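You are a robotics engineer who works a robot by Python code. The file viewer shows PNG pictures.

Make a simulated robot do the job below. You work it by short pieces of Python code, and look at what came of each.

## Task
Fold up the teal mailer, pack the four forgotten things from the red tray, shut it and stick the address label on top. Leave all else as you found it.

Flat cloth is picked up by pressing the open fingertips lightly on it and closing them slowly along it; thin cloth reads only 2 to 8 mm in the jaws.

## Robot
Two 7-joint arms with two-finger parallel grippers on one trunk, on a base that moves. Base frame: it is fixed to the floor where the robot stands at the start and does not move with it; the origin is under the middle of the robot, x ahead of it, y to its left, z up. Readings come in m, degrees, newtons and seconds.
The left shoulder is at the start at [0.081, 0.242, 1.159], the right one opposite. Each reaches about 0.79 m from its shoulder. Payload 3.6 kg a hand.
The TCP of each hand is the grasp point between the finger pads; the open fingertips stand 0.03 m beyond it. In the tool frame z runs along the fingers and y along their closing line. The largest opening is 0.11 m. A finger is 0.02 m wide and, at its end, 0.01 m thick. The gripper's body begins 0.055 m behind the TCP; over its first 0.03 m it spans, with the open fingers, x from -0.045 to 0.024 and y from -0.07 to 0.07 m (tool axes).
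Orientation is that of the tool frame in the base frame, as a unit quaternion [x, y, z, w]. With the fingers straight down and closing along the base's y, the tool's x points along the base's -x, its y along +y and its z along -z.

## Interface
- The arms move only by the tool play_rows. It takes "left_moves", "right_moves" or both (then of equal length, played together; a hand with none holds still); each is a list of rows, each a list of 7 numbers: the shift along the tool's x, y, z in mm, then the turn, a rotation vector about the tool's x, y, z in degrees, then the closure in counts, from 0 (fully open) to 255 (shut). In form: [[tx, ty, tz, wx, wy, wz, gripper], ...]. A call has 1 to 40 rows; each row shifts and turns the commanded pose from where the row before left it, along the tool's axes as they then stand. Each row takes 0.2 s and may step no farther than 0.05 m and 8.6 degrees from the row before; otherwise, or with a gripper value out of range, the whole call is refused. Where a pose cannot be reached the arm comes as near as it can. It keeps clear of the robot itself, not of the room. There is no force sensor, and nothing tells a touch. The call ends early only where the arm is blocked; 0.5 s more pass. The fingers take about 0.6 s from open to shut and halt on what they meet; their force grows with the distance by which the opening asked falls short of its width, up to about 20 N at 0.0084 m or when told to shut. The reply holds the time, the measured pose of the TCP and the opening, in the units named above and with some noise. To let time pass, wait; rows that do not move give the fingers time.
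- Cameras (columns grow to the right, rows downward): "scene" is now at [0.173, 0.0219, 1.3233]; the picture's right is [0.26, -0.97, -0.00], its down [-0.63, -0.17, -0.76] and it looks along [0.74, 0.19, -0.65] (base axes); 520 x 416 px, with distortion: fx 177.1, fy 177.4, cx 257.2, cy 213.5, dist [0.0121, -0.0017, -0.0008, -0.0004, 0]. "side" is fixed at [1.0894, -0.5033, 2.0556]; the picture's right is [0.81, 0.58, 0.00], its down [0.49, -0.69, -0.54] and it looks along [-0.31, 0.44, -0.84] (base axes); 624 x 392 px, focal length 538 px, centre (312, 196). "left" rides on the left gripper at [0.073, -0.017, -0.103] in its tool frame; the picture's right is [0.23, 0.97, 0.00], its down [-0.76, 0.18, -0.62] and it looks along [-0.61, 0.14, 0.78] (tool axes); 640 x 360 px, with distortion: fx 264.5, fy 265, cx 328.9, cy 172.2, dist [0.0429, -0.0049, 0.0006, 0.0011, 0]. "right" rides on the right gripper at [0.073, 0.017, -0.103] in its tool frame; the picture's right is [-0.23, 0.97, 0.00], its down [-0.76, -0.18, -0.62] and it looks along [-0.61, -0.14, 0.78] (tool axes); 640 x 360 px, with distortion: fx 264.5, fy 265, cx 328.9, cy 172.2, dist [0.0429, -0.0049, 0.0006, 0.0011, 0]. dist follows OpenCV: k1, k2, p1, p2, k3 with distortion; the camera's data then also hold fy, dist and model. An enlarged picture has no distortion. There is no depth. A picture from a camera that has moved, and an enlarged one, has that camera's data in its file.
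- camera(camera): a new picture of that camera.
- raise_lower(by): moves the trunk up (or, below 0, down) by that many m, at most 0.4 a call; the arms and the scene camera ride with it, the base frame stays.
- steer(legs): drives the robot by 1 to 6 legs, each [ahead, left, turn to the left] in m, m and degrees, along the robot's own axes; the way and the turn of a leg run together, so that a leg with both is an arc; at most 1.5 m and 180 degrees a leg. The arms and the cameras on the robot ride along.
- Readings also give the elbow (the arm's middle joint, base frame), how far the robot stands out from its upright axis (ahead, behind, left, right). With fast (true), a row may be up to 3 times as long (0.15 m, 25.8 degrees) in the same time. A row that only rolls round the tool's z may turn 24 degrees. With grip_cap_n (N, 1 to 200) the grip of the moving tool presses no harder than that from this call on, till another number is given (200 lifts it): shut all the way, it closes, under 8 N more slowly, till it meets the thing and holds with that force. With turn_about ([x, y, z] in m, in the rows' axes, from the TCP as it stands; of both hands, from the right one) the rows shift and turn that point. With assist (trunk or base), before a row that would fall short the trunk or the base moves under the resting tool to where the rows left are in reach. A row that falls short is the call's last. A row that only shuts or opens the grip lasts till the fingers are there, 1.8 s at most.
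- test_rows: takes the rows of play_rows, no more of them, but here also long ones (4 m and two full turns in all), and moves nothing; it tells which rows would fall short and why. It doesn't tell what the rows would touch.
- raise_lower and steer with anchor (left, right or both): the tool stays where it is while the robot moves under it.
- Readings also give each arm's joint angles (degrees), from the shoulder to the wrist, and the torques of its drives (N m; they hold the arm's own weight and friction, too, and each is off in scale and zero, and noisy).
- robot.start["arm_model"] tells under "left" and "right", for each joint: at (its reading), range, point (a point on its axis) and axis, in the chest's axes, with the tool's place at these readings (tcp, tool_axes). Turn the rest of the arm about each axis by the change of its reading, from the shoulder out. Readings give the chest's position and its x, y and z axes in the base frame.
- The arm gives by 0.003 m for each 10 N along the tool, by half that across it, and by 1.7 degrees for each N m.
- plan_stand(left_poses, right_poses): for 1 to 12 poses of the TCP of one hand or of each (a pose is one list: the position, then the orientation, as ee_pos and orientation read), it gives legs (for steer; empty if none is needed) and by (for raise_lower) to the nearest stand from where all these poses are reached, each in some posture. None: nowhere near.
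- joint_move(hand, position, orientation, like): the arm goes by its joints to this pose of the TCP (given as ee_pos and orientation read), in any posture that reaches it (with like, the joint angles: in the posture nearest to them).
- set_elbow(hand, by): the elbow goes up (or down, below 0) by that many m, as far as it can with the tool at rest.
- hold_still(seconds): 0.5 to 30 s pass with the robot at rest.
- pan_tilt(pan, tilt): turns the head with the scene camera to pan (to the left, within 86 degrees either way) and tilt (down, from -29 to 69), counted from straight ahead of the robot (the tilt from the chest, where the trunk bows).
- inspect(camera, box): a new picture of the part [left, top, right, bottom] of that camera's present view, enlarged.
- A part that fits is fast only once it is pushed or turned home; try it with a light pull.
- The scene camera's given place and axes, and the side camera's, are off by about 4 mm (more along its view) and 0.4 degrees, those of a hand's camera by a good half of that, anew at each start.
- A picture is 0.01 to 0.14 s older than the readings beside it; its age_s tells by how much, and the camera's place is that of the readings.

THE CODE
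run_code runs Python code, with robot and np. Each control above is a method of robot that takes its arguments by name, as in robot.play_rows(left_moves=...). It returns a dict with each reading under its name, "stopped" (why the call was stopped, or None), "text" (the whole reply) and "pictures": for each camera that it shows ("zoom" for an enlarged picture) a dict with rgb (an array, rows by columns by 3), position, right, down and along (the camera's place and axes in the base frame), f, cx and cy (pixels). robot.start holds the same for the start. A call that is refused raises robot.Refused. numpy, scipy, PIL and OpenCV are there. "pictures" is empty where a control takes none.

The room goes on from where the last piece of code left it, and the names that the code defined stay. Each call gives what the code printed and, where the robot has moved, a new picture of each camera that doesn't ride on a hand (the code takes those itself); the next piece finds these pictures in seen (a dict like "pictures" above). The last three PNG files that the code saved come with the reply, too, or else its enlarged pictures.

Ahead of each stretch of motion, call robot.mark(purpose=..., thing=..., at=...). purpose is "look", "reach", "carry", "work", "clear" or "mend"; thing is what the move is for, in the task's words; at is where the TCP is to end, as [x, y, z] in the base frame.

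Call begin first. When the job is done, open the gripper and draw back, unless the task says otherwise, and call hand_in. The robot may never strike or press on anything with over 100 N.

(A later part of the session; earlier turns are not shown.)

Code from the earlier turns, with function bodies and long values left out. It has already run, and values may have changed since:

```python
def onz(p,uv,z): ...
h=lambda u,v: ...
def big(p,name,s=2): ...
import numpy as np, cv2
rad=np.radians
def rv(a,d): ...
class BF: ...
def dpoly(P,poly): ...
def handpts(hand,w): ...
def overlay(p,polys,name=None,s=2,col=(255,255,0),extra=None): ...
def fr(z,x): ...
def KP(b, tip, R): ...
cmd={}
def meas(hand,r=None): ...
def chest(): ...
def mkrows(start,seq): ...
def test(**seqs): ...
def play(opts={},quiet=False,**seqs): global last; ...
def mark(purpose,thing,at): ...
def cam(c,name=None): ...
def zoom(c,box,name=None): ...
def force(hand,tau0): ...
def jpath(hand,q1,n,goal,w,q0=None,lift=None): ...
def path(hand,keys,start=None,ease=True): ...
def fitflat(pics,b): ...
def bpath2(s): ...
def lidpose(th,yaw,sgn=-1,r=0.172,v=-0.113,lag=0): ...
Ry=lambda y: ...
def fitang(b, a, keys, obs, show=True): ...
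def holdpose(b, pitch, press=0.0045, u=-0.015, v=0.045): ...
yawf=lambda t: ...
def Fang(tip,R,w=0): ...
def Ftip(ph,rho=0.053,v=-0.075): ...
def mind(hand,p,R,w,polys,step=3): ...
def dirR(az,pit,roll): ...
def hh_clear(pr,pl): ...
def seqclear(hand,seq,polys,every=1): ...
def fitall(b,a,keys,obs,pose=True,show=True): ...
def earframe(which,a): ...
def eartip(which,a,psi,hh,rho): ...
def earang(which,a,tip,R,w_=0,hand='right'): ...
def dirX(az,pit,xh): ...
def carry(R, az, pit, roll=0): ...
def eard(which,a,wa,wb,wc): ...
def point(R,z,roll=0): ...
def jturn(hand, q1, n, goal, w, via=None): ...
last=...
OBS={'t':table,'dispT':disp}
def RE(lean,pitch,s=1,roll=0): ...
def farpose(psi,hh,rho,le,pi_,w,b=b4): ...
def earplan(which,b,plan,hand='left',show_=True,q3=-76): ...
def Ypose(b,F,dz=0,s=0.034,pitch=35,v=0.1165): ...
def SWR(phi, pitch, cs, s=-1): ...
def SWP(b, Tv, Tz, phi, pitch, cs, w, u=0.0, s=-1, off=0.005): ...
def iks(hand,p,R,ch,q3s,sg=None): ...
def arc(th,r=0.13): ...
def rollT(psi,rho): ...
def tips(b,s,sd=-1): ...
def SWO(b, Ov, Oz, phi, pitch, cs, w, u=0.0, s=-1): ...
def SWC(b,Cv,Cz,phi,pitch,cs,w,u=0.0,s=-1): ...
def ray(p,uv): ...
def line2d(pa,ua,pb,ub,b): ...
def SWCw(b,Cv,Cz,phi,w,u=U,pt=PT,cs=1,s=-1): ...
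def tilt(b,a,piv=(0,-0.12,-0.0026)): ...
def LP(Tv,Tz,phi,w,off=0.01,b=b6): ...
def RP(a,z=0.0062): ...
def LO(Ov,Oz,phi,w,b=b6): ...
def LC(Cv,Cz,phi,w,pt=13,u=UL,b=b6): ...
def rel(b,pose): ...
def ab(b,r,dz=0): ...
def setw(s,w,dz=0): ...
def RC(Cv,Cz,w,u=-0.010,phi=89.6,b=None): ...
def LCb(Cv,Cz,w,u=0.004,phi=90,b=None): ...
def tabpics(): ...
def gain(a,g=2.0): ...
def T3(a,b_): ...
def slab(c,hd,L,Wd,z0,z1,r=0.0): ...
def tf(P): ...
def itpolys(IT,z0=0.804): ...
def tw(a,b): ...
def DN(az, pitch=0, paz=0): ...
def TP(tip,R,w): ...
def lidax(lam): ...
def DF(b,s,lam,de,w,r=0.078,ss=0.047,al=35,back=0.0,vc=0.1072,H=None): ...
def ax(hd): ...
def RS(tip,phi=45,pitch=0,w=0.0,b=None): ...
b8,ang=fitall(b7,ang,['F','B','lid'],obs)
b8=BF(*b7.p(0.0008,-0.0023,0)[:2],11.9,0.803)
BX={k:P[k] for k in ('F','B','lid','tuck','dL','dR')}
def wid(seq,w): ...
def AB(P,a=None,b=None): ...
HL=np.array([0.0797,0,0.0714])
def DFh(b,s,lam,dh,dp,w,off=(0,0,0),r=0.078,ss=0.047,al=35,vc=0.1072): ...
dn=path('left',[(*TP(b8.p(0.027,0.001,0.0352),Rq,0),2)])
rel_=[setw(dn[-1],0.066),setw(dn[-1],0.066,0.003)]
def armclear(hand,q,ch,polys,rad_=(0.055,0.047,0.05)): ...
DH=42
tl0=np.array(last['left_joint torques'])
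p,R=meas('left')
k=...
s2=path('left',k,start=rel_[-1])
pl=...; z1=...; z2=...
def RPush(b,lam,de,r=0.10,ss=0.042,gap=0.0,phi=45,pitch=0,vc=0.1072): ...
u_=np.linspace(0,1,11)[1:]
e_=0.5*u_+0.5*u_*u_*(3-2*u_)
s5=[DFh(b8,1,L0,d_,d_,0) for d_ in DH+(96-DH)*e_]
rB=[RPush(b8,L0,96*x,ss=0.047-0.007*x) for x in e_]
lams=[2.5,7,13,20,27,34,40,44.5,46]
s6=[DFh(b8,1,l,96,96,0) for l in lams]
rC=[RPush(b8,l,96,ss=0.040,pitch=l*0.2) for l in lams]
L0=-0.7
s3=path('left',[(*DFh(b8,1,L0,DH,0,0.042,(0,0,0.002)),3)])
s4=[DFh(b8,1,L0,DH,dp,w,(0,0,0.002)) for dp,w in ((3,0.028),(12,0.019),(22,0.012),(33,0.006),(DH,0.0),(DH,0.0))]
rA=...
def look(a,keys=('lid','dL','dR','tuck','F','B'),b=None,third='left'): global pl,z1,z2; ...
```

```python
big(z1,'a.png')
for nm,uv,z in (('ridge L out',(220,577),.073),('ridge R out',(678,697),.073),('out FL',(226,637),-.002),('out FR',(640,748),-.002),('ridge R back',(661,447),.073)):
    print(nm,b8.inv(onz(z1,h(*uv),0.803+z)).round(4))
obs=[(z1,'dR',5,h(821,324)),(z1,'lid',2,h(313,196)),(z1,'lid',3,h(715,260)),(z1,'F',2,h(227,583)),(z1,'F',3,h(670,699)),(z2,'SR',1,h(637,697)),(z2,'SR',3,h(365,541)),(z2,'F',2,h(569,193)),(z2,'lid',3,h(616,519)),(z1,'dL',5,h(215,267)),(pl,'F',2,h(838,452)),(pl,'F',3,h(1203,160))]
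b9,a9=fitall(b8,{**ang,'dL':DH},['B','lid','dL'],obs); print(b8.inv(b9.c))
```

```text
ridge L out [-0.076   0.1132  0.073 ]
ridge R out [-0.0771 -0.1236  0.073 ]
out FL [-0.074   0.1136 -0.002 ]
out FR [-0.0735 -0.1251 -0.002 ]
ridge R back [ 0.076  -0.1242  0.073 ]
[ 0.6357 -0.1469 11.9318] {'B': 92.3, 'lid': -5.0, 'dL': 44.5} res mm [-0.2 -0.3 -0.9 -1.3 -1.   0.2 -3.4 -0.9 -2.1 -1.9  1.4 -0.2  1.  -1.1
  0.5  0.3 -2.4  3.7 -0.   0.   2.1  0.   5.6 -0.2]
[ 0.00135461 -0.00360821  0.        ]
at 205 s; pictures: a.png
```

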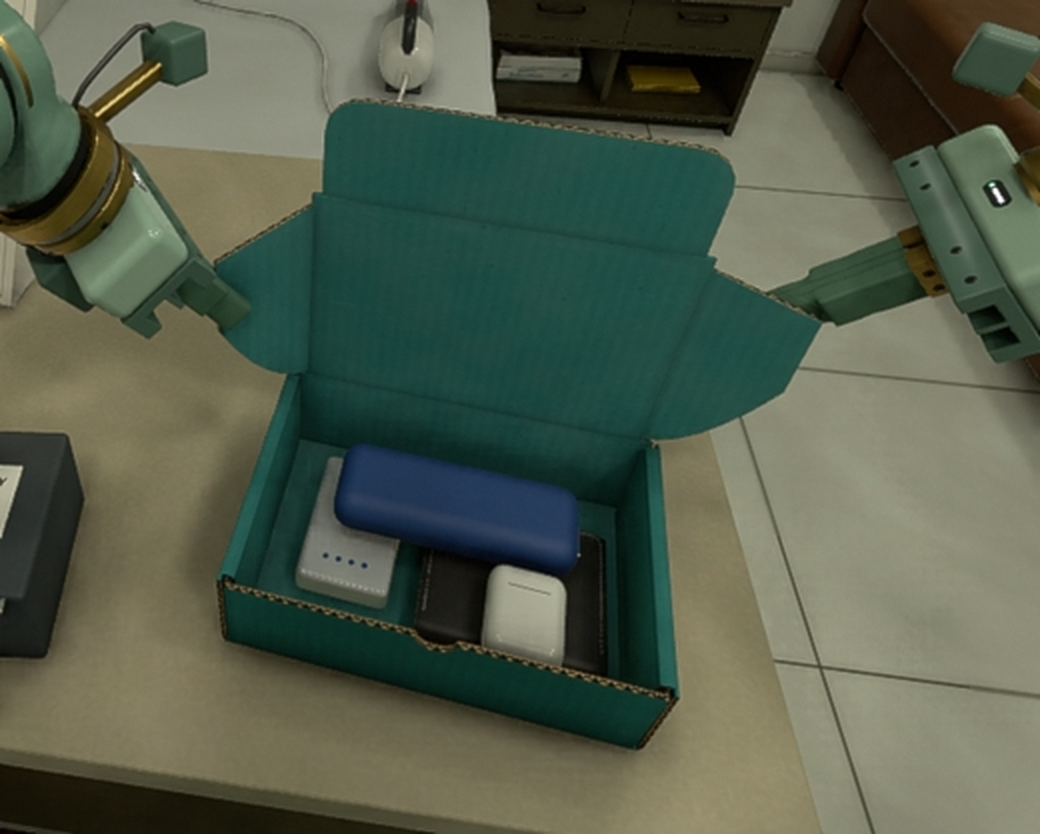

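```python
b9=BF(*b8.p(0.0005,-0.004,0)[:2],11.9,0.803); HL=np.array([0.0778,0,0.0714]); L0=-2.0
gp,gR,_=rel(b9,cmd['left'])
def LF(lam,de,w=0.0,back=0.0,H=None):
    er,en=lidax(L0); C=HL+[0,0.1072,0]; Q=rv(er,de-DH); p=C+Q@(gp-C); R=Q@gR
    Q2=rv([0,-1,0],lam-L0); p=(HL if H is None else H)+Q2@(p-HL); R=Q2@R
    return (b9.p(*(p-back*R[:,2])),b9.R@R,w)
t_=LF(0,96); print(b9.inv(t_[0]+0.03*t_[1][:,2]).round(4),(b9.R.T@t_[1]).round(2))
s5=[LF(L0+1.5*x,DH+(96-DH)*x) for x in e_]
rB=[RPush(b9,L0+1.5*x,96*x,ss=0.046-0.006*x,gap=0.003*(1-x)) for x in e_]
s6=[LF(l,96) for l in lams]; rC=[RPush(b9,l,96,ss=0.040,pitch=l*0.2) for l in lams]
if test(left=s5+s6,right=rB+rC):
    play(left=s5,right=rB)
    look({**ang,'B':90.5,'lid':-1,'dL':96,'dR':96},b=b9)
```

```text
[0.0276 0.1043 0.1507] [[ 0.81  0.1   0.58]
 [ 0.07 -0.99  0.07]
 [ 0.59 -0.02 -0.81]]
left_moves 19 max step 15 mm 7.0 deg
right_moves 19 max step 14 mm 1.4 deg
every row is in reach
t 207.7 stopped: None chest [0.2354, -0.232, 1.162]
left [ 0.6249 -0.0455  0.9773] err mm [ 0.2 -0.2 -1.3] deg [-0.5 -0.1  0.1] w 0.0027 q [73, 27, -68, 125, 94, -144, -41] tau [18.25, -0.91, 4.72, 0.65, -0.44, -0.54, -0.09]
right [ 0.6981 -0.2711  0.9954] err mm [-1.4 -1.1 -0.6] deg [ 0.  -0.1  0.1] w 0.0002 q [88, 51, -79, 101, -84, 71, -69] tau [14.12, -0.54, 7.11, 1.4, 0.6, -0.11, 0.12]
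at 208 s; pictures: scene, side, a.png, b.png, c.png
```

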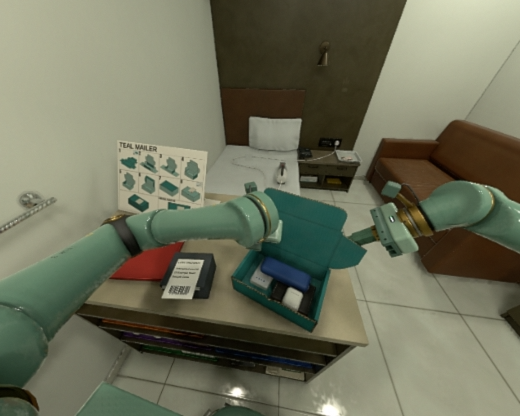

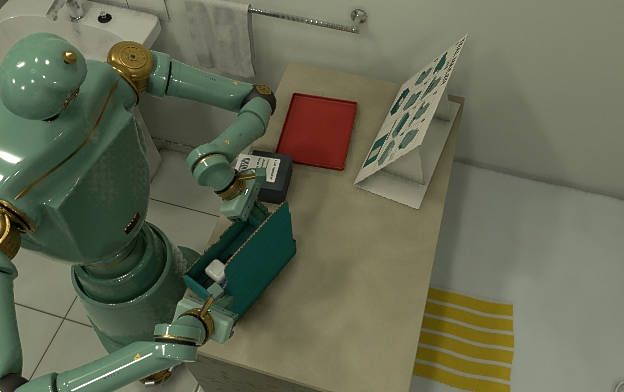

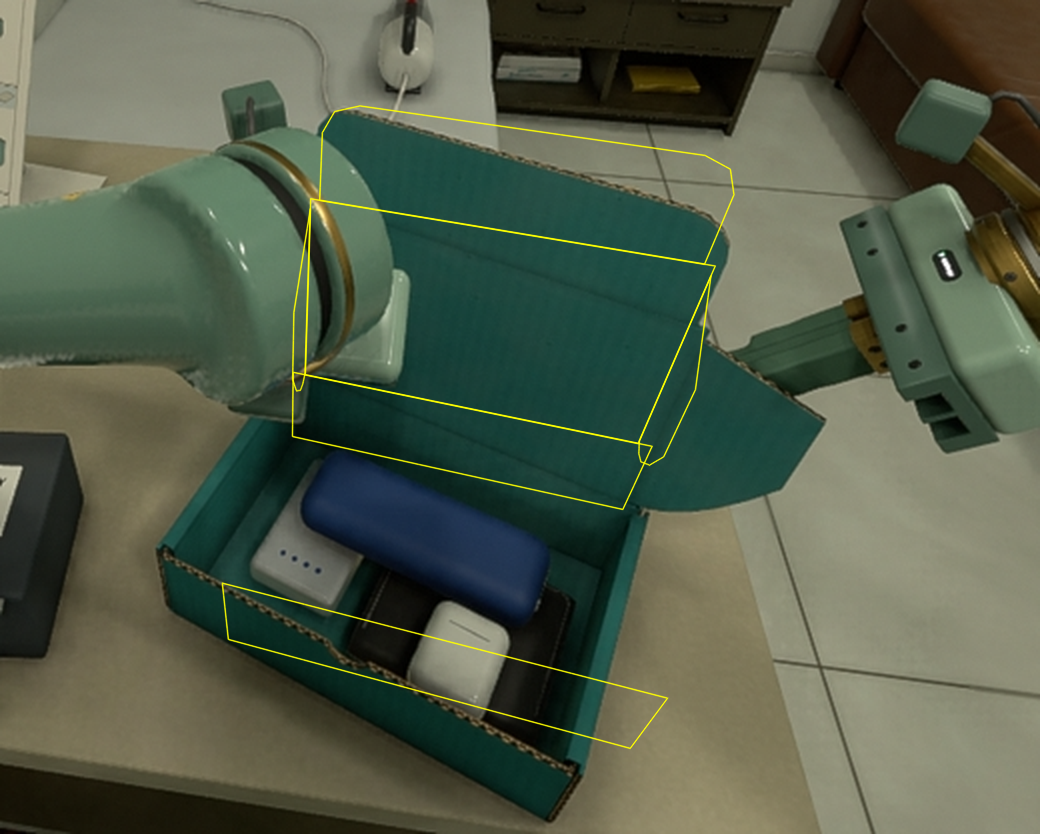

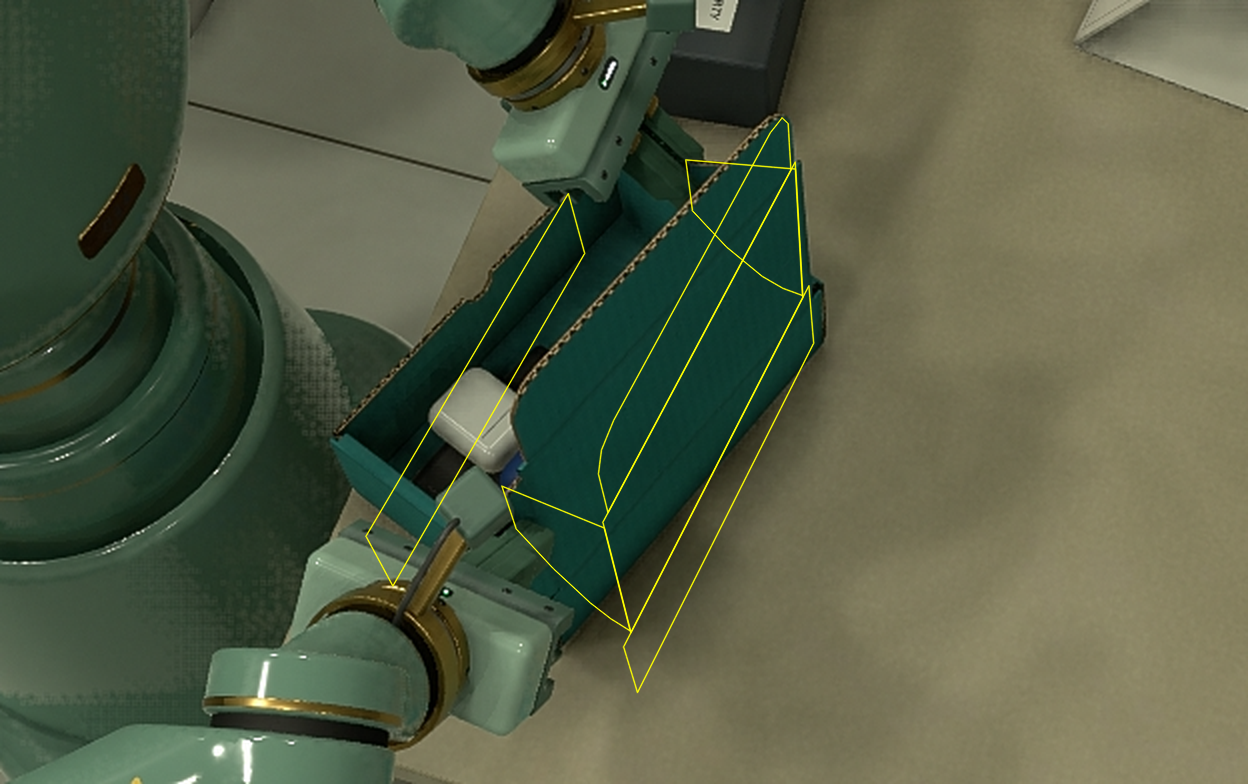

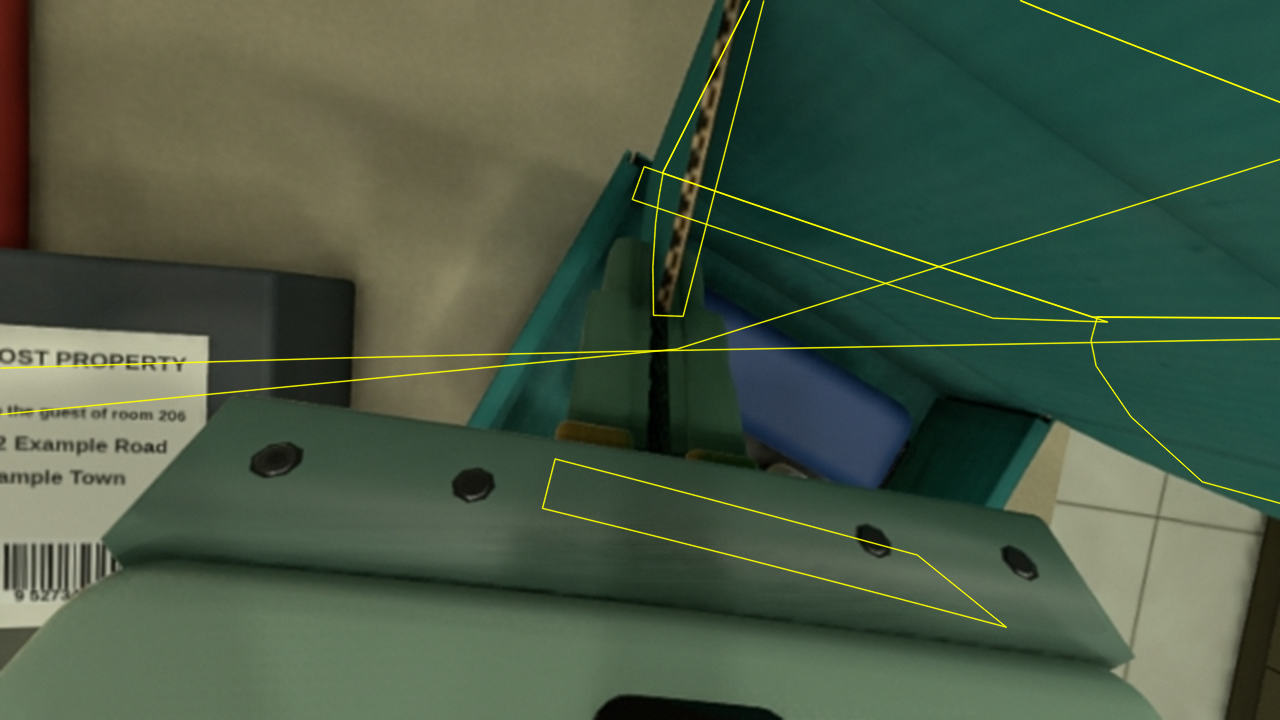

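```python
import inspect as _i
print(ang)
P=b9.polys({**ang,'dL':112,'dR':0,'tuck':0})
for k,v in P.items():
    print(k,np.round([b9.inv(x) for x in v],4).tolist())
b10=BF(0.62,-0.18,-4.5,0.803)
look({**ang,'lid':-2,'dL':112,'dR':0,'tuck':0},b=b10)
print(z1['rgb'].shape,z2['rgb'].shape)
```

```text
{'B': 88.3, 'F': 88.5, 'eFR': np.float64(88.53322402211191), 'eFL': 90, 'eBR': np.float64(87.54390566675536), 'eBL': 90, 'lid': 1.0, 'SR': 90, 'IR': 180, 'SL': 90, 'IL': 180}
base [[-0.0765, -0.1175, 0.0], [0.0765, -0.1175, 0.0], [0.0765, 0.1175, 0.0], [-0.0765, 0.1175, 0.0]]
F [[-0.0765, -0.1155, 0.0], [-0.0765, 0.1155, 0.0], [-0.0783, 0.1155, 0.0705], [-0.0783, -0.1155, 0.0705]]
B [[0.0765, -0.1155, 0.0], [0.0765, 0.1155, 0.0], [0.0786, 0.1155, 0.0715], [0.0786, -0.1155, 0.0715]]
lid [[0.0786, -0.1072, 0.0715], [0.0786, 0.1072, 0.0715], [0.0804, 0.1072, 0.2205], [0.0804, -0.1072, 0.2205]]
tuck [[0.0804, -0.102, 0.2205], [0.0804, 0.102, 0.2205], [0.081, 0.102, 0.2655], [0.0812, 0.096, 0.2795], [0.0812, 0.083, 0.285], [0.0812, -0.083, 0.285], [0.0812, -0.096, 0.2795], [0.081, -0.102, 0.2655]]
eFL [[-0.0766, 0.1155, 0.0035], [-0.0081, 0.1155, 0.0053], [-0.0047, 0.1155, 0.0089], [-0.0059, 0.1155, 0.0544], [-0.0307, 0.1155, 0.0667], [-0.0783, 0.1155, 0.069]]
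eBL [[0.0766, 0.1155, 0.0035], [0.0081, 0.1155, 0.0055], [0.0047, 0.1155, 0.0091], [0.0061, 0.1155, 0.0546], [0.031, 0.1155, 0.0669], [0.0785, 0.1155, 0.069]]
dL [[0.0787, 0.1072, 0.074], [0.0677, 0.1028, 0.0761], [0.0567, 0.0983, 0.0837], [0.0384, 0.0908, 0.107], [0.0221, 0.084, 0.1382], [0.0228, 0.084, 0.1922], [0.0804, 0.1072, 0.2135]]
SL [[-0.0775, 0.1175, 0.0], [0.0775, 0.1175, 0.0], [0.0775, 0.1175, 0.072], [-0.0775, 0.1175, 0.072]]
brL [[-0.0735, 0.1175, 0.072], [0.0735, 0.1175, 0.072], [0.0735, 0.1115, 0.072], [-0.0735, 0.1115, 0.072]]
IL [[-0.0735, 0.1115, 0.072], [0.0735, 0.1115, 0.072], [0.0708, 0.1115, 0.0025], [-0.0708, 0.1115, 0.0025]]
eFR [[-0.0766, -0.1155, 0.0035], [-0.0081, -0.1173, 0.0053], [-0.0047, -0.1173, 0.0089], [-0.0059, -0.1173, 0.0544], [-0.0307, -0.1167, 0.0667], [-0.0783, -0.1155, 0.069]]
eBR [[0.0766, -0.1155, 0.0035], [0.0082, -0.1184, 0.0055], [0.0048, -0.1186, 0.0091], [0.0062, -0.1186, 0.0546], [0.031, -0.1175, 0.0669], [0.0785, -0.1155, 0.069]]
dR [[0.0787, -0.1072, 0.074], [0.0787, -0.119, 0.076], [0.0788, -0.131, 0.0835], [0.079, -0.151, 0.1065], [0.0794, -0.169, 0.1375], [0.0801, -0.169, 0.1915], [0.0804, -0.1072, 0.2135]]
SR [[-0.0775, -0.1175, 0.0], [0.0775, -0.1175, 0.0], [0.0775, -0.1175, 0.072], [-0.0775, -0.1175, 0.072]]
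brR [[-0.0735, -0.1175, 0.072], [0.0735, -0.1175, 0.072], [0.0735, -0.1115, 0.072], [-0.0735, -0.1115, 0.072]]
IR [[-0.0735, -0.1115, 0.072], [0.0735, -0.1115, 0.072], [0.0708, -0.1115, 0.0025], [-0.0708, -0.1115, 0.0025]]
(417, 520, 3) (392, 624, 3)
at 208 s; pictures: a.png, b.png, c.png
```

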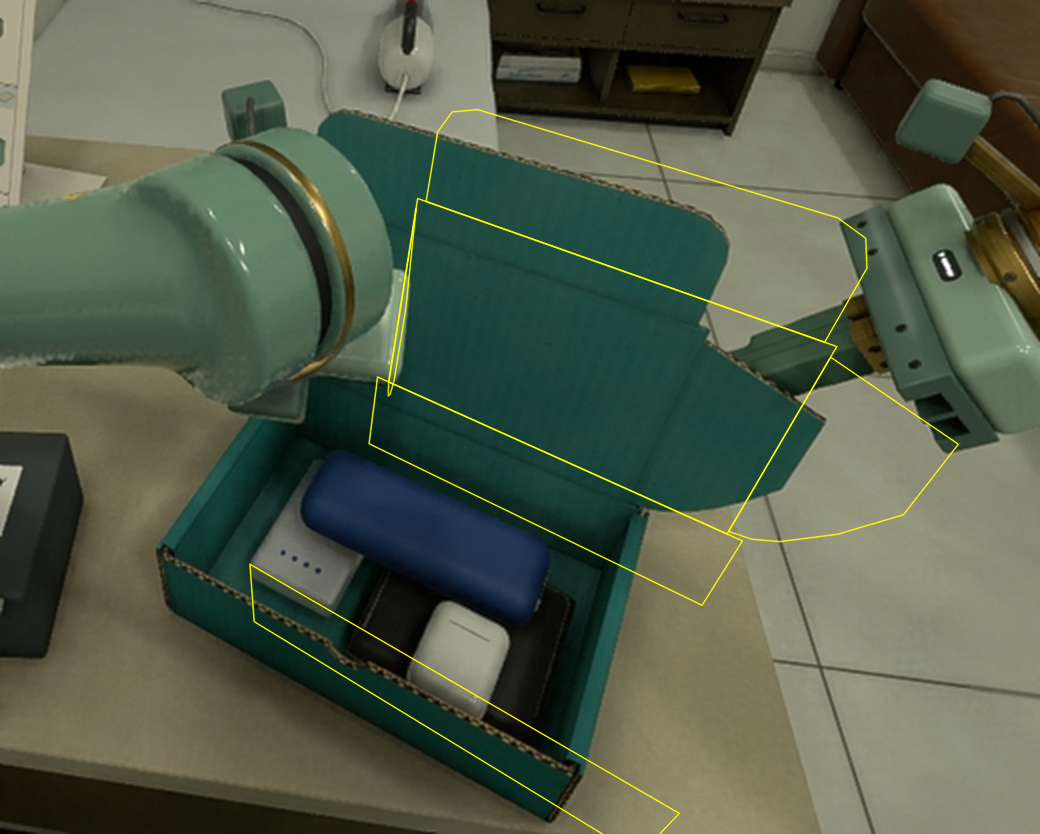

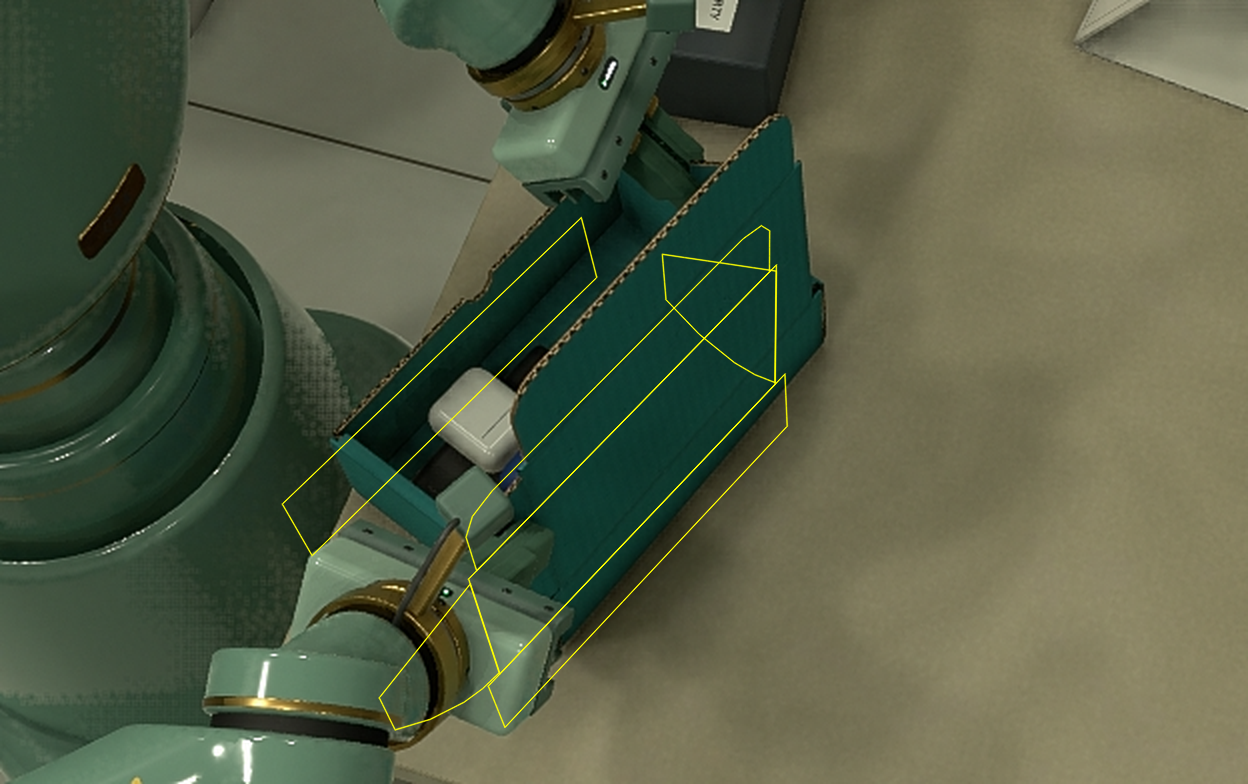

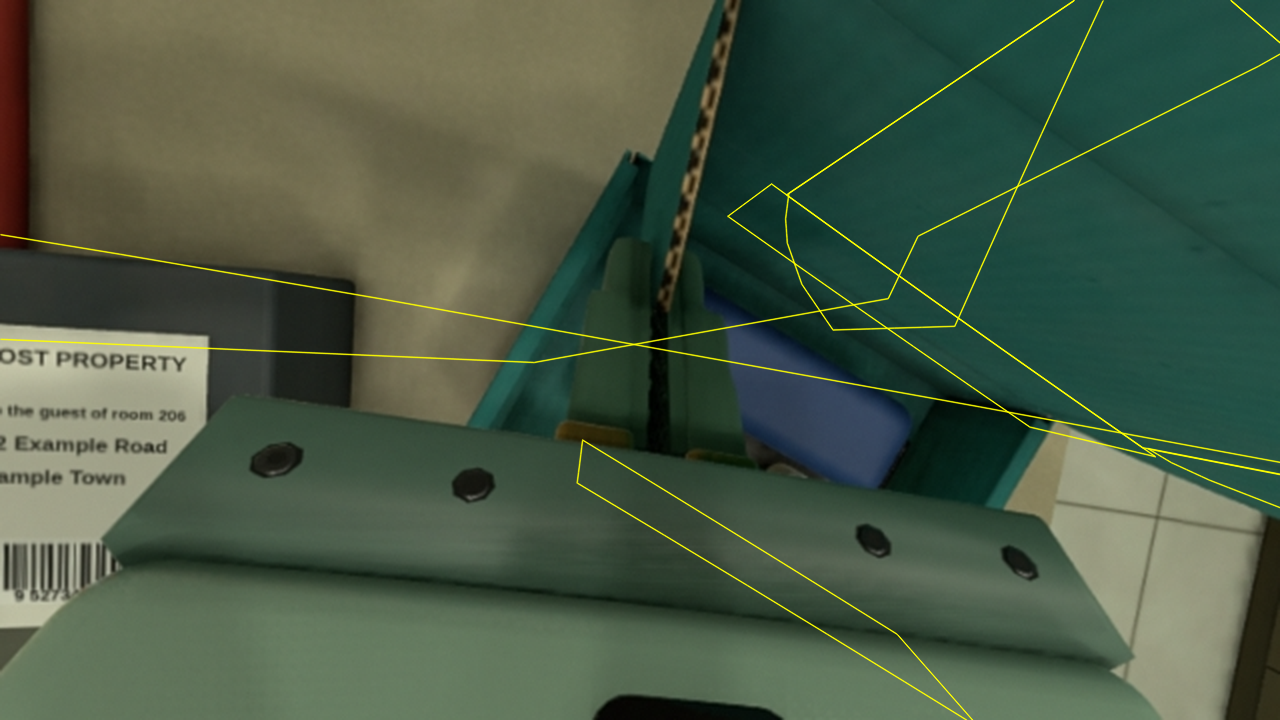

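```python
a0={**ang,'lid':-1,'dL':112,'dR':0,'tuck':0}
obs=[(z1,'F',2,h(165,553)),(z1,'F',3,h(577,770)),(z1,'F',1,h(168,605)),(z1,'F',0,h(552,821)),(z1,'SR',2,h(648,513)),(z1,'dR',5,h(825,419)),(z1,'dR',4,h(782,488)),(z1,'lid',3,h(709,340)),(z2,'SR',3,h(332,438)),(z2,'SL',1,h(826,338)),(z2,'lid',2,h(800,161))]
b10,a1=fitall(b10,a0,['lid','dR'],obs)
look(a1,keys=('lid','dL','dR','tuck','F','B','SR','SL'),b=b10)
```

```text
[ 0.61   -0.1298 -1.7291] {'lid': 3.5, 'dR': 0.6} res mm [-1.2 -0.4 -1.8  1.5  4.7  3.6 -4.4 -2.2 -0.8 -1.2  1.6  2.1  1.8 -1.7
 -0.3 -4.3  0.4 -0.2 -0.9  2.8 -2.7 -1.4]
at 208 s; pictures: a.png, b.png, c.png
```

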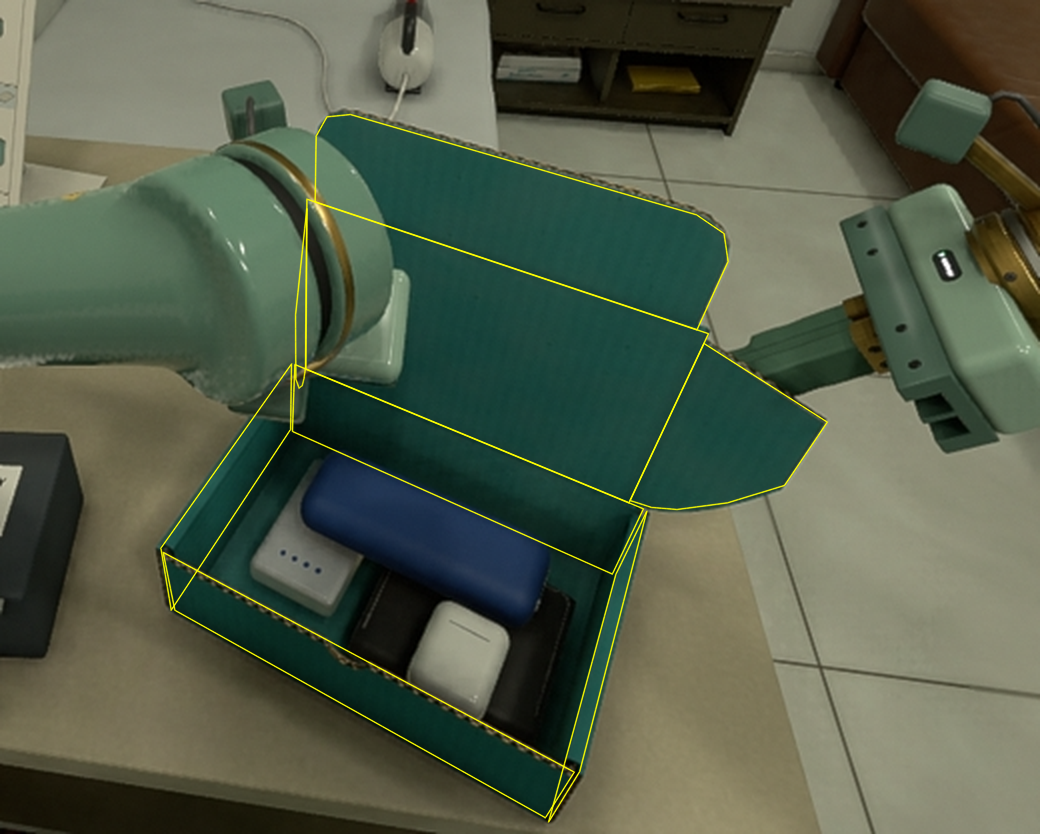

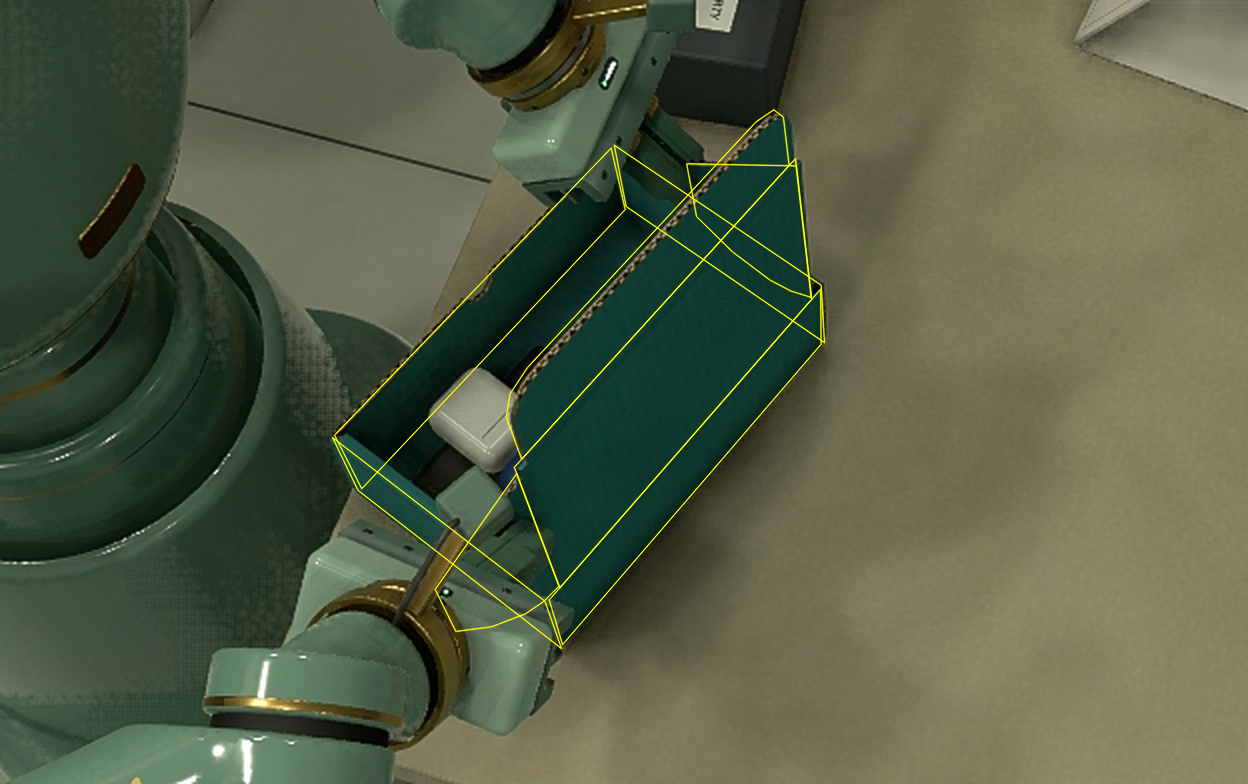

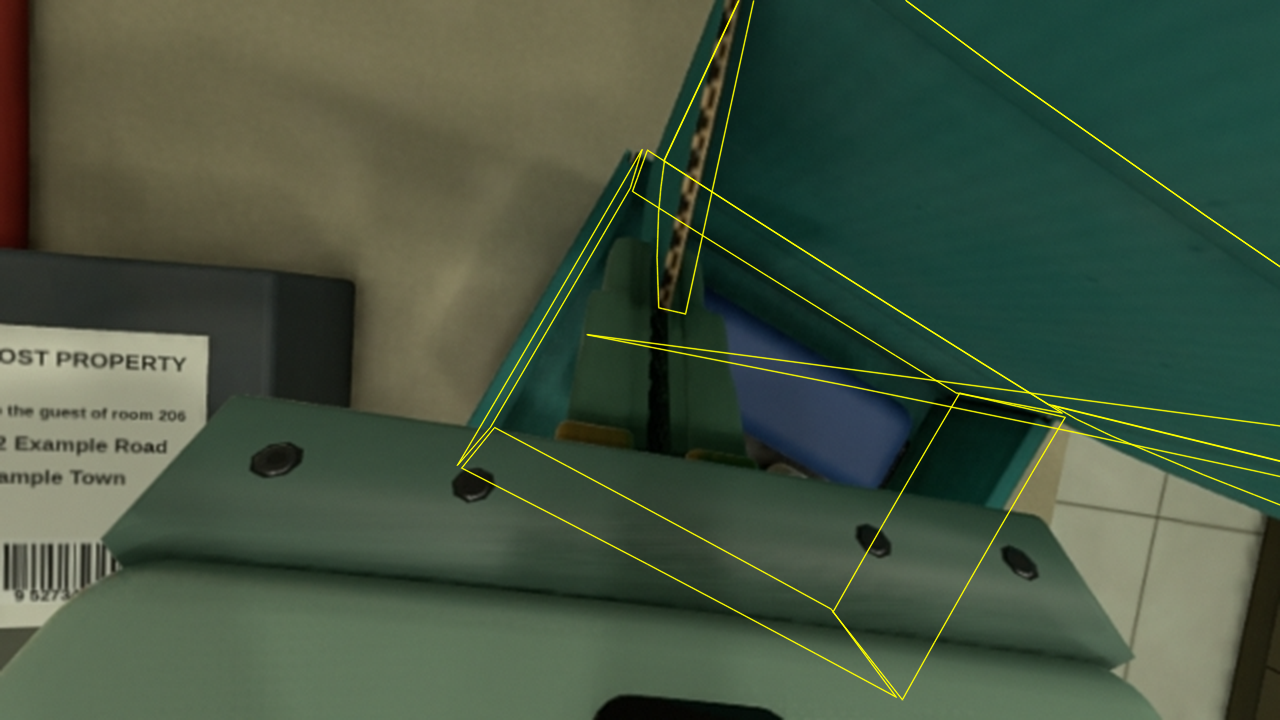

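```python
V=np.array([0,1,0.])
def TK(b,lam,tau,w,st=0.025,vv=-0.062,phi=50,back=0.0,H=None,RL=0.149):
    er,en=lidax(lam); et=np.cos(rad(tau))*er+np.sin(rad(tau))*en
    z=np.cos(rad(phi))*V-np.sin(rad(phi))*et; x=np.sin(rad(phi))*V+np.cos(rad(phi))*et
    tip=(HL if H is None else H)+RL*er+st*et+vv*V-back*z
    return (*KP(b,tip,fr(z,x)),w)
ch=chest()
print('HL',HL, 'R tip',b10.inv(cmd['right'][0]+0.03*cmd['right'][1][:,2]).round(4),(b10.R.T@cmd['right'][1]).round(2))
print('L tip',b10.inv(cmd['left'][0]+0.03*cmd['left'][1][:,2]).round(4),(b10.R.T@cmd['left'][1]).round(2))
for tau in (0,30,60,90,110):
    for phi in (30,50):
        p,R,w=TK(b10,1.8,tau,0,phi=phi); print('tuck',tau,phi,iks('right',p,R,ch,[-110,-80,-50],1))
for hd in (-2,12):
  bb=BF(0.625,-0.14,hd,0.803)
  for lam,de in((0,0),(0,50),(0,96),(20,96),(46,96)):
    for al in (35,):
        p,R,w=DF(bb,-1,lam,de,0,al=al); print('flap',hd,lam,de,al,iks('right',p,R,ch,[-120,-100,-80,-50]))
```

```text
HL [0.0778 0.     0.0714] R tip [ 0.0887 -0.1168  0.1718] [[-0.17  0.97 -0.17]
 [ 0.69  0.24  0.69]
 [ 0.71  0.   -0.71]]
L tip [0.0283 0.0911 0.1511] [[ 0.77  0.34  0.54]
 [ 0.26 -0.94  0.21]
 [ 0.58 -0.02 -0.82]]
tuck 0 30 [[116, 52, -110, 114, -57, 28, -49], [92, 53, -80, 114, -83, 44, -38], [68, 46, -50, 114, -103, 65, -40]]
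tuck 0 50 [[124, 43, -110, 110, -76, 49, -32], [100, 44, -80, 110, -99, 71, -32], [78, 36, -50, 110, -123, 97, -40]]
tuck 30 30 [[113, 55, -110, 129, -135, 21, 3], [87, 57, -80, 129, -126, 36, -21], [62, 49, -50, 129, -129, 55, -39]]
tuck 30 50 [[124, 45, -110, 131, -135, 50, 3], [96, 47, -80, 131, -141, 71, -16], [70, 37, -50, 131, -154, 96, -39]]
tuck 60 30 [[103, 56, -110, 137, 163, 37, 18], [76, 57, -80, 137, -176, 38, -12], [49, 50, -50, 137, -161, 46, -43]]
tuck 60 50 [[108, 42, -110, 143, 167, 79, 3], [79, 44, -80, 143, 168, 85, -23], [50, 33, -50, 143, 166, 93, -53]]
tuck 90 30 [[88, 54, -110, 134, 122, 48, 11], [62, 56, -80, 134, 137, 36, -7], [35, 48, -50, 134, 168, 28, -44]]
tuck 90 50 [[84, 41, -110, 139, 118, 92, -18], [55, 43, -80, 139, 125, 75, -32], [27, 32, -50, 139, 138, 58, -54]]
tuck 110 30 [[81, 52, -110, 127, 96, 53, 8], [55, 54, -80, 127, 102, 34, 4], [30, 46, -50, 127, 124, 14, -17]]
tuck 110 50 [[74, 41, -110, 129, 93, 88, -19], [47, 43, -80, 129, 97, 64, -22], [20, 33, -50, 129, 106, 37, -29]]
flap -2 0 0 35 [[119, 54, -120, 110, 130, -50, 157], [119, 54, -120, 110, -76, 50, -49], [104, 58, -100, 110, 123, -60, 166], [104, 58, -100, 110, -89, 60, -47], [88, 58, -80, 110, 120, -71, 172], [88, 58, -80, 110, -100, 71, -48], [65, 51, -50, 110, 116, -91, -180], [65, 51, -50, 110, -117, 91, -54]]
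flap -2 0 50 35 [[121, 48, -120, 136, 72, -65, -88], [121, 48, -120, 136, -143, 65, 57], [103, 52, -100, 136, 77, -78, -92], [103, 52, -100, 136, -148, 78, 44], [85, 52, -80, 136, 80, -91, -94], [85, 52, -80, 136, -154, 91, 32], [59, 44, -50, 136, 85, -113, -98], [59, 44, -50, 136, -169, 113, 8]]
flap -2 0 96 35 [[126, 16, -120, 125, 98, -95, -20], [126, 16, -120, 125, -139, 95, 103], [105, 23, -100, 125, 102, -124, -15], [105, 23, -100, 125, -164, 124, 78], [84, 23, -80, 125, 114, -157, -4], [84, 23, -80, 125, 159, 157, 41]]
flap -2 20 96 35 [[110, 8, -120, 132, 98, -138, 20], [110, 8, -120, 132, 173, 138, 95], [21, -2, -50, 132, 8, -139, -83], [21, -2, -50, 132, 81, 139, -9]]
flap -2 46 96 35 [[30, 17, -80, 121, -11, -135, -50], [30, 17, -80, 121, 69, 135, 29], [-3, 1, -50, 121, -57, -82, -90], [-3, 1, -50, 121, 76, 82, 43]]
flap 12 0 0 35 [[117, 43, -120, 91, 151, -60, 133], [117, 43, -120, 91, -61, 60, -79], [103, 47, -100, 91, 140, -70, 144], [103, 47, -100, 91, -79, 70, -75], [90, 47, -80, 91, 133, -82, 153], [90, 47, -80, 91, -94, 82, -74], [70, 40, -50, 91, 126, -103, 165], [70, 40, -50, 91, -119, 103, -79]]
flap 12 0 50 35 [[121, 49, -120, 125, 80, -50, -120], [121, 49, -120, 125, -126, 50, 34], [104, 53, -100, 125, 83, -64, -122], [104, 53, -100, 125, -131, 64, 23], [87, 53, -80, 125, 85, -76, -124], [87, 53, -80, 125, -138, 76, 14], [62, 45, -50, 125, 88, -98, -125], [62, 45, -50, 125, -152, 98, -5]]
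flap 12 0 96 35 [[124, 22, -120, 125, 87, -86, -40], [124, 22, -120, 125, -143, 86, 90], [104, 29, -100, 125, 90, -109, -40], [104, 29, -100, 125, -160, 109, 70], [85, 29, -80, 125, 92, -130, -40], [85, 29, -80, 125, 178, 130, 45]]
flap 12 20 96 35 [[107, 20, -120, 135, 72, -122, -8], [107, 20, -120, 135, 167, 122, 88], [85, 27, -100, 135, 69, -138, -19], [85, 27, -100, 135, 144, 138, 56], [63, 27, -80, 135, 61, -145, -35], [63, 27, -80, 135, 125, 145, 29], [30, 12, -50, 135, 27, -133, -83], [30, 12, -50, 135, 109, 133, 0]]
flap 12 46 96 35 [[74, 22, -120, 127, 44, -161, 5], [74, 22, -120, 127, 82, 161, 43], [54, 29, -100, 127, 7, -133, -35], [54, 29, -100, 127, 88, 133, 47], [34, 29, -80, 127, -16, -112, -61], [34, 29, -80, 127, 92, 112, 47], [4, 15, -50, 127, -41, -75, -94], [4, 15, -50, 127, 97, 75, 44]]
at 208 s; pictures: none, as the robot has not moved
```

```python
for phi in (0,10,18):
    for tau in (0,30,60,90,110):
        p,R,w=TK(b10,1.8,tau,0,phi=phi,st=0.04,vv=-0.07); print('tuck',phi,tau,iks('right',p,R,ch,[-110,-80,-50],1))
```

```text
tuck 0 0 [[101, 57, -110, 112, 25, 31, -142], [77, 58, -80, 112, -12, 27, -109], [54, 52, -50, 112, -53, 34, -78]]
tuck 0 30 [[100, 58, -110, 116, 29, 28, -177], [75, 59, -80, 116, -10, 23, -141], [52, 53, -50, 116, -53, 31, -107]]
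tuck 0 60 [[97, 59, -110, 119, 32, 27, 147], [72, 60, -80, 119, -7, 22, -175], [48, 54, -50, 119, -53, 29, -139]]
tuck 0 90 [[94, 58, -110, 118, 33, 28, 113], [69, 59, -80, 118, -5, 22, 150], [45, 53, -50, 118, -52, 29, -173]]
tuck 0 110 [[92, 57, -110, 116, 32, 30, 92], [67, 59, -80, 116, -5, 24, 127], [44, 52, -50, 116, -50, 31, 163]]
tuck 10 0 [[107, 57, -110, 114, 3, 23, -112], [83, 58, -80, 114, -42, 26, -75], [60, 52, -50, 114, -73, 41, -58]]
tuck 10 30 [[105, 60, -110, 123, 27, 11, -163], [80, 61, -80, 123, -51, 14, -91], [55, 55, -50, 123, -84, 30, -73]]
tuck 10 60 [[99, 61, -110, 127, 76, 13, 112], [73, 62, -80, 127, -41, 4, -131], [48, 56, -50, 127, -90, 20, -96]]
tuck 10 90 [[92, 60, -110, 126, 75, 23, 73], [66, 61, -80, 126, 49, 8, 101], [41, 55, -50, 126, -72, 13, -147]]
tuck 10 110 [[88, 58, -110, 122, 65, 29, 57], [63, 59, -80, 122, 40, 15, 83], [38, 53, -50, 122, -43, 14, 160]]
tuck 18 0 [[112, 56, -110, 115, -25, 22, -81], [87, 58, -80, 115, -62, 32, -55], [64, 51, -50, 115, -86, 49, -47]]
tuck 18 30 [[109, 60, -110, 127, -88, 3, -40], [83, 61, -80, 127, -98, 19, -44], [58, 55, -50, 127, -106, 37, -52]]
tuck 18 60 [[101, 61, -110, 133, 140, 16, 49], [74, 62, -80, 133, -164, 14, -12], [48, 56, -50, 133, -131, 26, -59]]
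tuck 18 90 [[90, 60, -110, 131, 105, 29, 38], [64, 61, -80, 131, 123, 15, 21], [38, 54, -50, 131, -149, 10, -72]]
tuck 18 110 [[84, 58, -110, 125, 83, 36, 32], [59, 59, -80, 125, 81, 19, 37], [34, 52, -50, 125, -3, 3, 122]]
at 208 s; pictures: none, as the robot has not moved
```

```python
def trow(hand,poses,show=True):
    rows=mkrows(cmd[hand],poses); r=robot.test_rows(**{hand+'_moves':rows}); t=r['text']
    if show: print(len(rows),t[:420].replace('\n',' '))
    return r
for phi in (8,12,15,18,22,26,30):
    kw=dict(phi=phi,st=0.036,vv=-0.068)
    ps=[TK(b10,1.8,0,0.03,back=0.06,**kw),TK(b10,1.8,0,0,**kw)]+[TK(b10,1.8,t,0,**kw) for t in np.linspace(0,108,13)[1:]]+[TK(b10,1.8,t,0,**kw) for t in (95,80,65)]+[TK(b10,1.8,50,0.02,back=0.06,**kw),DF(b10,-1,1.8,0,0.02,back=0.06),DF(b10,-1,1.8,0,0.02)]+[DF(b10,-1,1.8,d,0) for d in np.linspace(0,96,9)[1:]]
    print(phi,end=' '); trow('right',ps)
```

```text
8 28 every row is in reach
12 28 every row is in reach
15 28 every row is in reach
18 28 every row is in reach
22 28 every row is in reach
26 28 every row is in reach
30 28 right hand would fall short: row 18 (row 18: joint 4 at its end (1 is at the shoulder); short by 0.028 m and 7.0 degrees; another posture of the arm reaches the last pose; with assist the robot looks for a place from which the rows are in reach)
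at 208 s; pictures: scene, side
```

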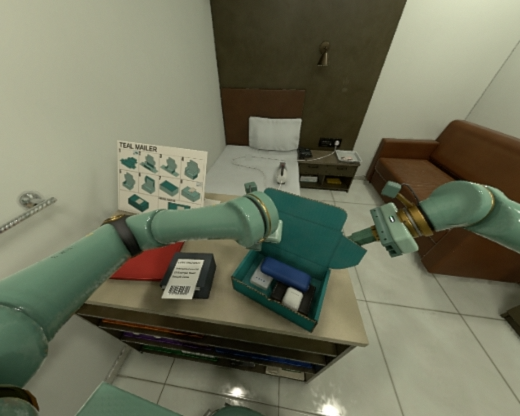

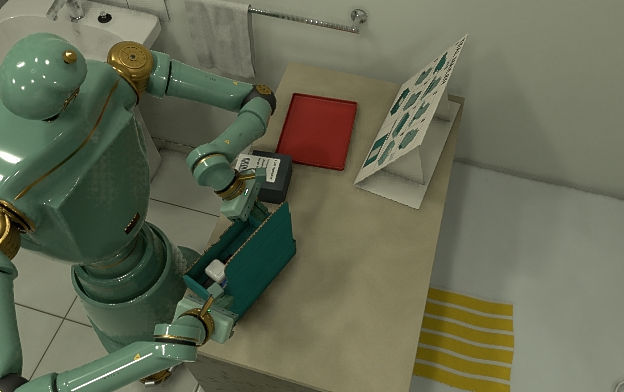

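```python
kw=dict(phi=20,st=0.036,vv=-0.068)
for de in (96,86,78):
    pL=LF(L0,de)
    for tau in (40,70,90,108):
        P=b10.polys({**a1,'dL':de+13.6,'tuck':tau}); 
        f,bd=handpts('left',0.003); pts=np.concatenate([f,bd])@pL[1].T+pL[0]
        pR=TK(b10,1.8,tau,0.003,**kw); f,bd=handpts('right',0.003); ptr=np.concatenate([f,bd])@pR[1].T+pR[0]
        fl=P['dL']; e=np.concatenate([np.linspace(fl[i],fl[(i+1)%7],20) for i in range(7)])
        print(de,tau,'L-tuck %.0f'%(dpoly(pts[::2],P['tuck']).min()*1e3),'flapL-tuck %.0f'%(dpoly(e,P['tuck']).min()*1e3),'R-dR %.0f'%(dpoly(ptr[::2],P['dR']).min()*1e3),'R-lid %.0f'%(dpoly(ptr[::2],P['lid']).min()*1e3),'hh %.0f'%(hh_clear(pR,pL)*1e3))
```

```text
96 40 L-tuck 21 flapL-tuck 9 R-dR 42 R-lid 27 hh 81
96 70 L-tuck 0 flapL-tuck 9 R-dR 32 R-lid 27 hh 78
96 90 L-tuck 3 flapL-tuck 9 R-dR 24 R-lid 27 hh 78
96 108 L-tuck 0 flapL-tuck 7 R-dR 16 R-lid 23 hh 79
86 40 L-tuck 29 flapL-tuck 9 R-dR 42 R-lid 27 hh 97
86 70 L-tuck 3 flapL-tuck 9 R-dR 32 R-lid 27 hh 95
86 90 L-tuck 9 flapL-tuck 9 R-dR 24 R-lid 27 hh 95
86 108 L-tuck 1 flapL-tuck 8 R-dR 16 R-lid 23 hh 96
78 40 L-tuck 33 flapL-tuck 9 R-dR 42 R-lid 27 hh 109
78 70 L-tuck 13 flapL-tuck 9 R-dR 32 R-lid 27 hh 108
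78 90 L-tuck 12 flapL-tuck 9 R-dR 24 R-lid 27 hh 107
78 108 L-tuck 5 flapL-tuck 8 R-dR 16 R-lid 23 hh 109
at 208 s; pictures: none, as the robot has not moved
```

```python
Rm=RS([0.099,-0.138,0.215],33,0,0.0,b=b10)
pre=TK(b10,1.8,0,0.036,back=0.058,**kw); g=TK(b10,1.8,0,0.036,**kw)
sR=path('right',[(*Rm,3),(*pre,4),(*g,4)])
n=len(sR); sL=[LF(L0,96+(75-96)*(0.5-0.5*np.cos(np.pi*min(1,(i+1)/7)))) for i in range(n)]
P=b10.polys({**a1,'dL':110,'tuck':0}); seqclear('right',sR,{k:P[k] for k in('dR','lid','tuck','SR')})
print(n,test(left=sL,right=sR))
```

```text
0:dR.6/dR.49 1:dR.12/dR.63 2:dR.17/dR.72 3:dR.22/dR.76 4:tuck.26/dR.81 5:tuck.27/dR.86 6:tuck.29/dR.87 7:tuck.21/dR.79 8:tuck.17/dR.66 9:tuck.17/dR.55 10:tuck.17/dR.47
left_moves 11 max step 6 mm 4.7 deg
right_moves 11 max step 21 mm 7.1 deg
every row is in reach
11 True
at 208 s; pictures: scene, side
```

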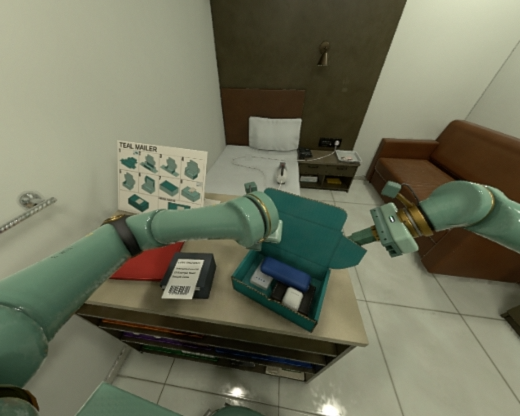

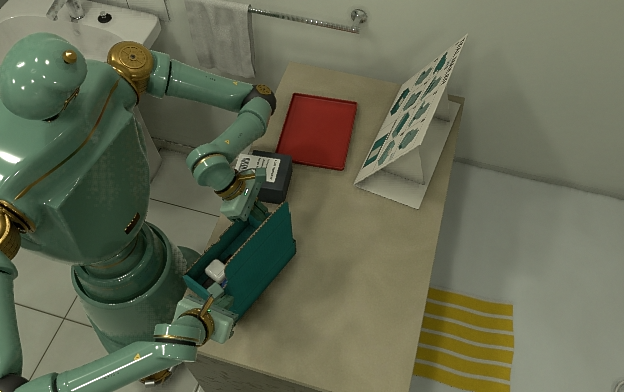

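```python
sR=path('right',[(*Rm,3),(*pre,4)])
n=len(sR); sL=[LF(L0,96+(75-96)*(0.5-0.5*np.cos(np.pi*(i+1)/n))) for i in range(n)]
mark('reach','tuck flap of the teal mailer',g[0])
play(left=sL,right=sR)
a1={**a1,'dL':88.6,'dR':0}
look(a1,keys=('lid','dL','dR','tuck','F','B','SR'),b=b10,third='right')
```

```text
t 209.6 stopped: None chest [0.2344, -0.2318, 1.1631]
left [ 0.6236 -0.0219  0.9781] err mm [-1.3 -1.7 -2.1] deg [-0.1  0.2 -0. ] w 0.0022 q [62, 35, -53, 128, 85, -124, -84] tau [16.21, 1.26, 4.35, 0.67, -0.73, -0.35, 0.07]
right [ 0.6754 -0.2822  1.0894] err mm [-1.1  0.3  0. ] deg [-0.3 -0.2 -0.3] w 0.0357 q [78, 65, -65, 117, -67, 44, -57] tau [11.41, 1.11, 7.1, 0.54, 0.43, -0.31, 0.0]
at 210 s; pictures: scene, side, a.png, b.png, c.png
```

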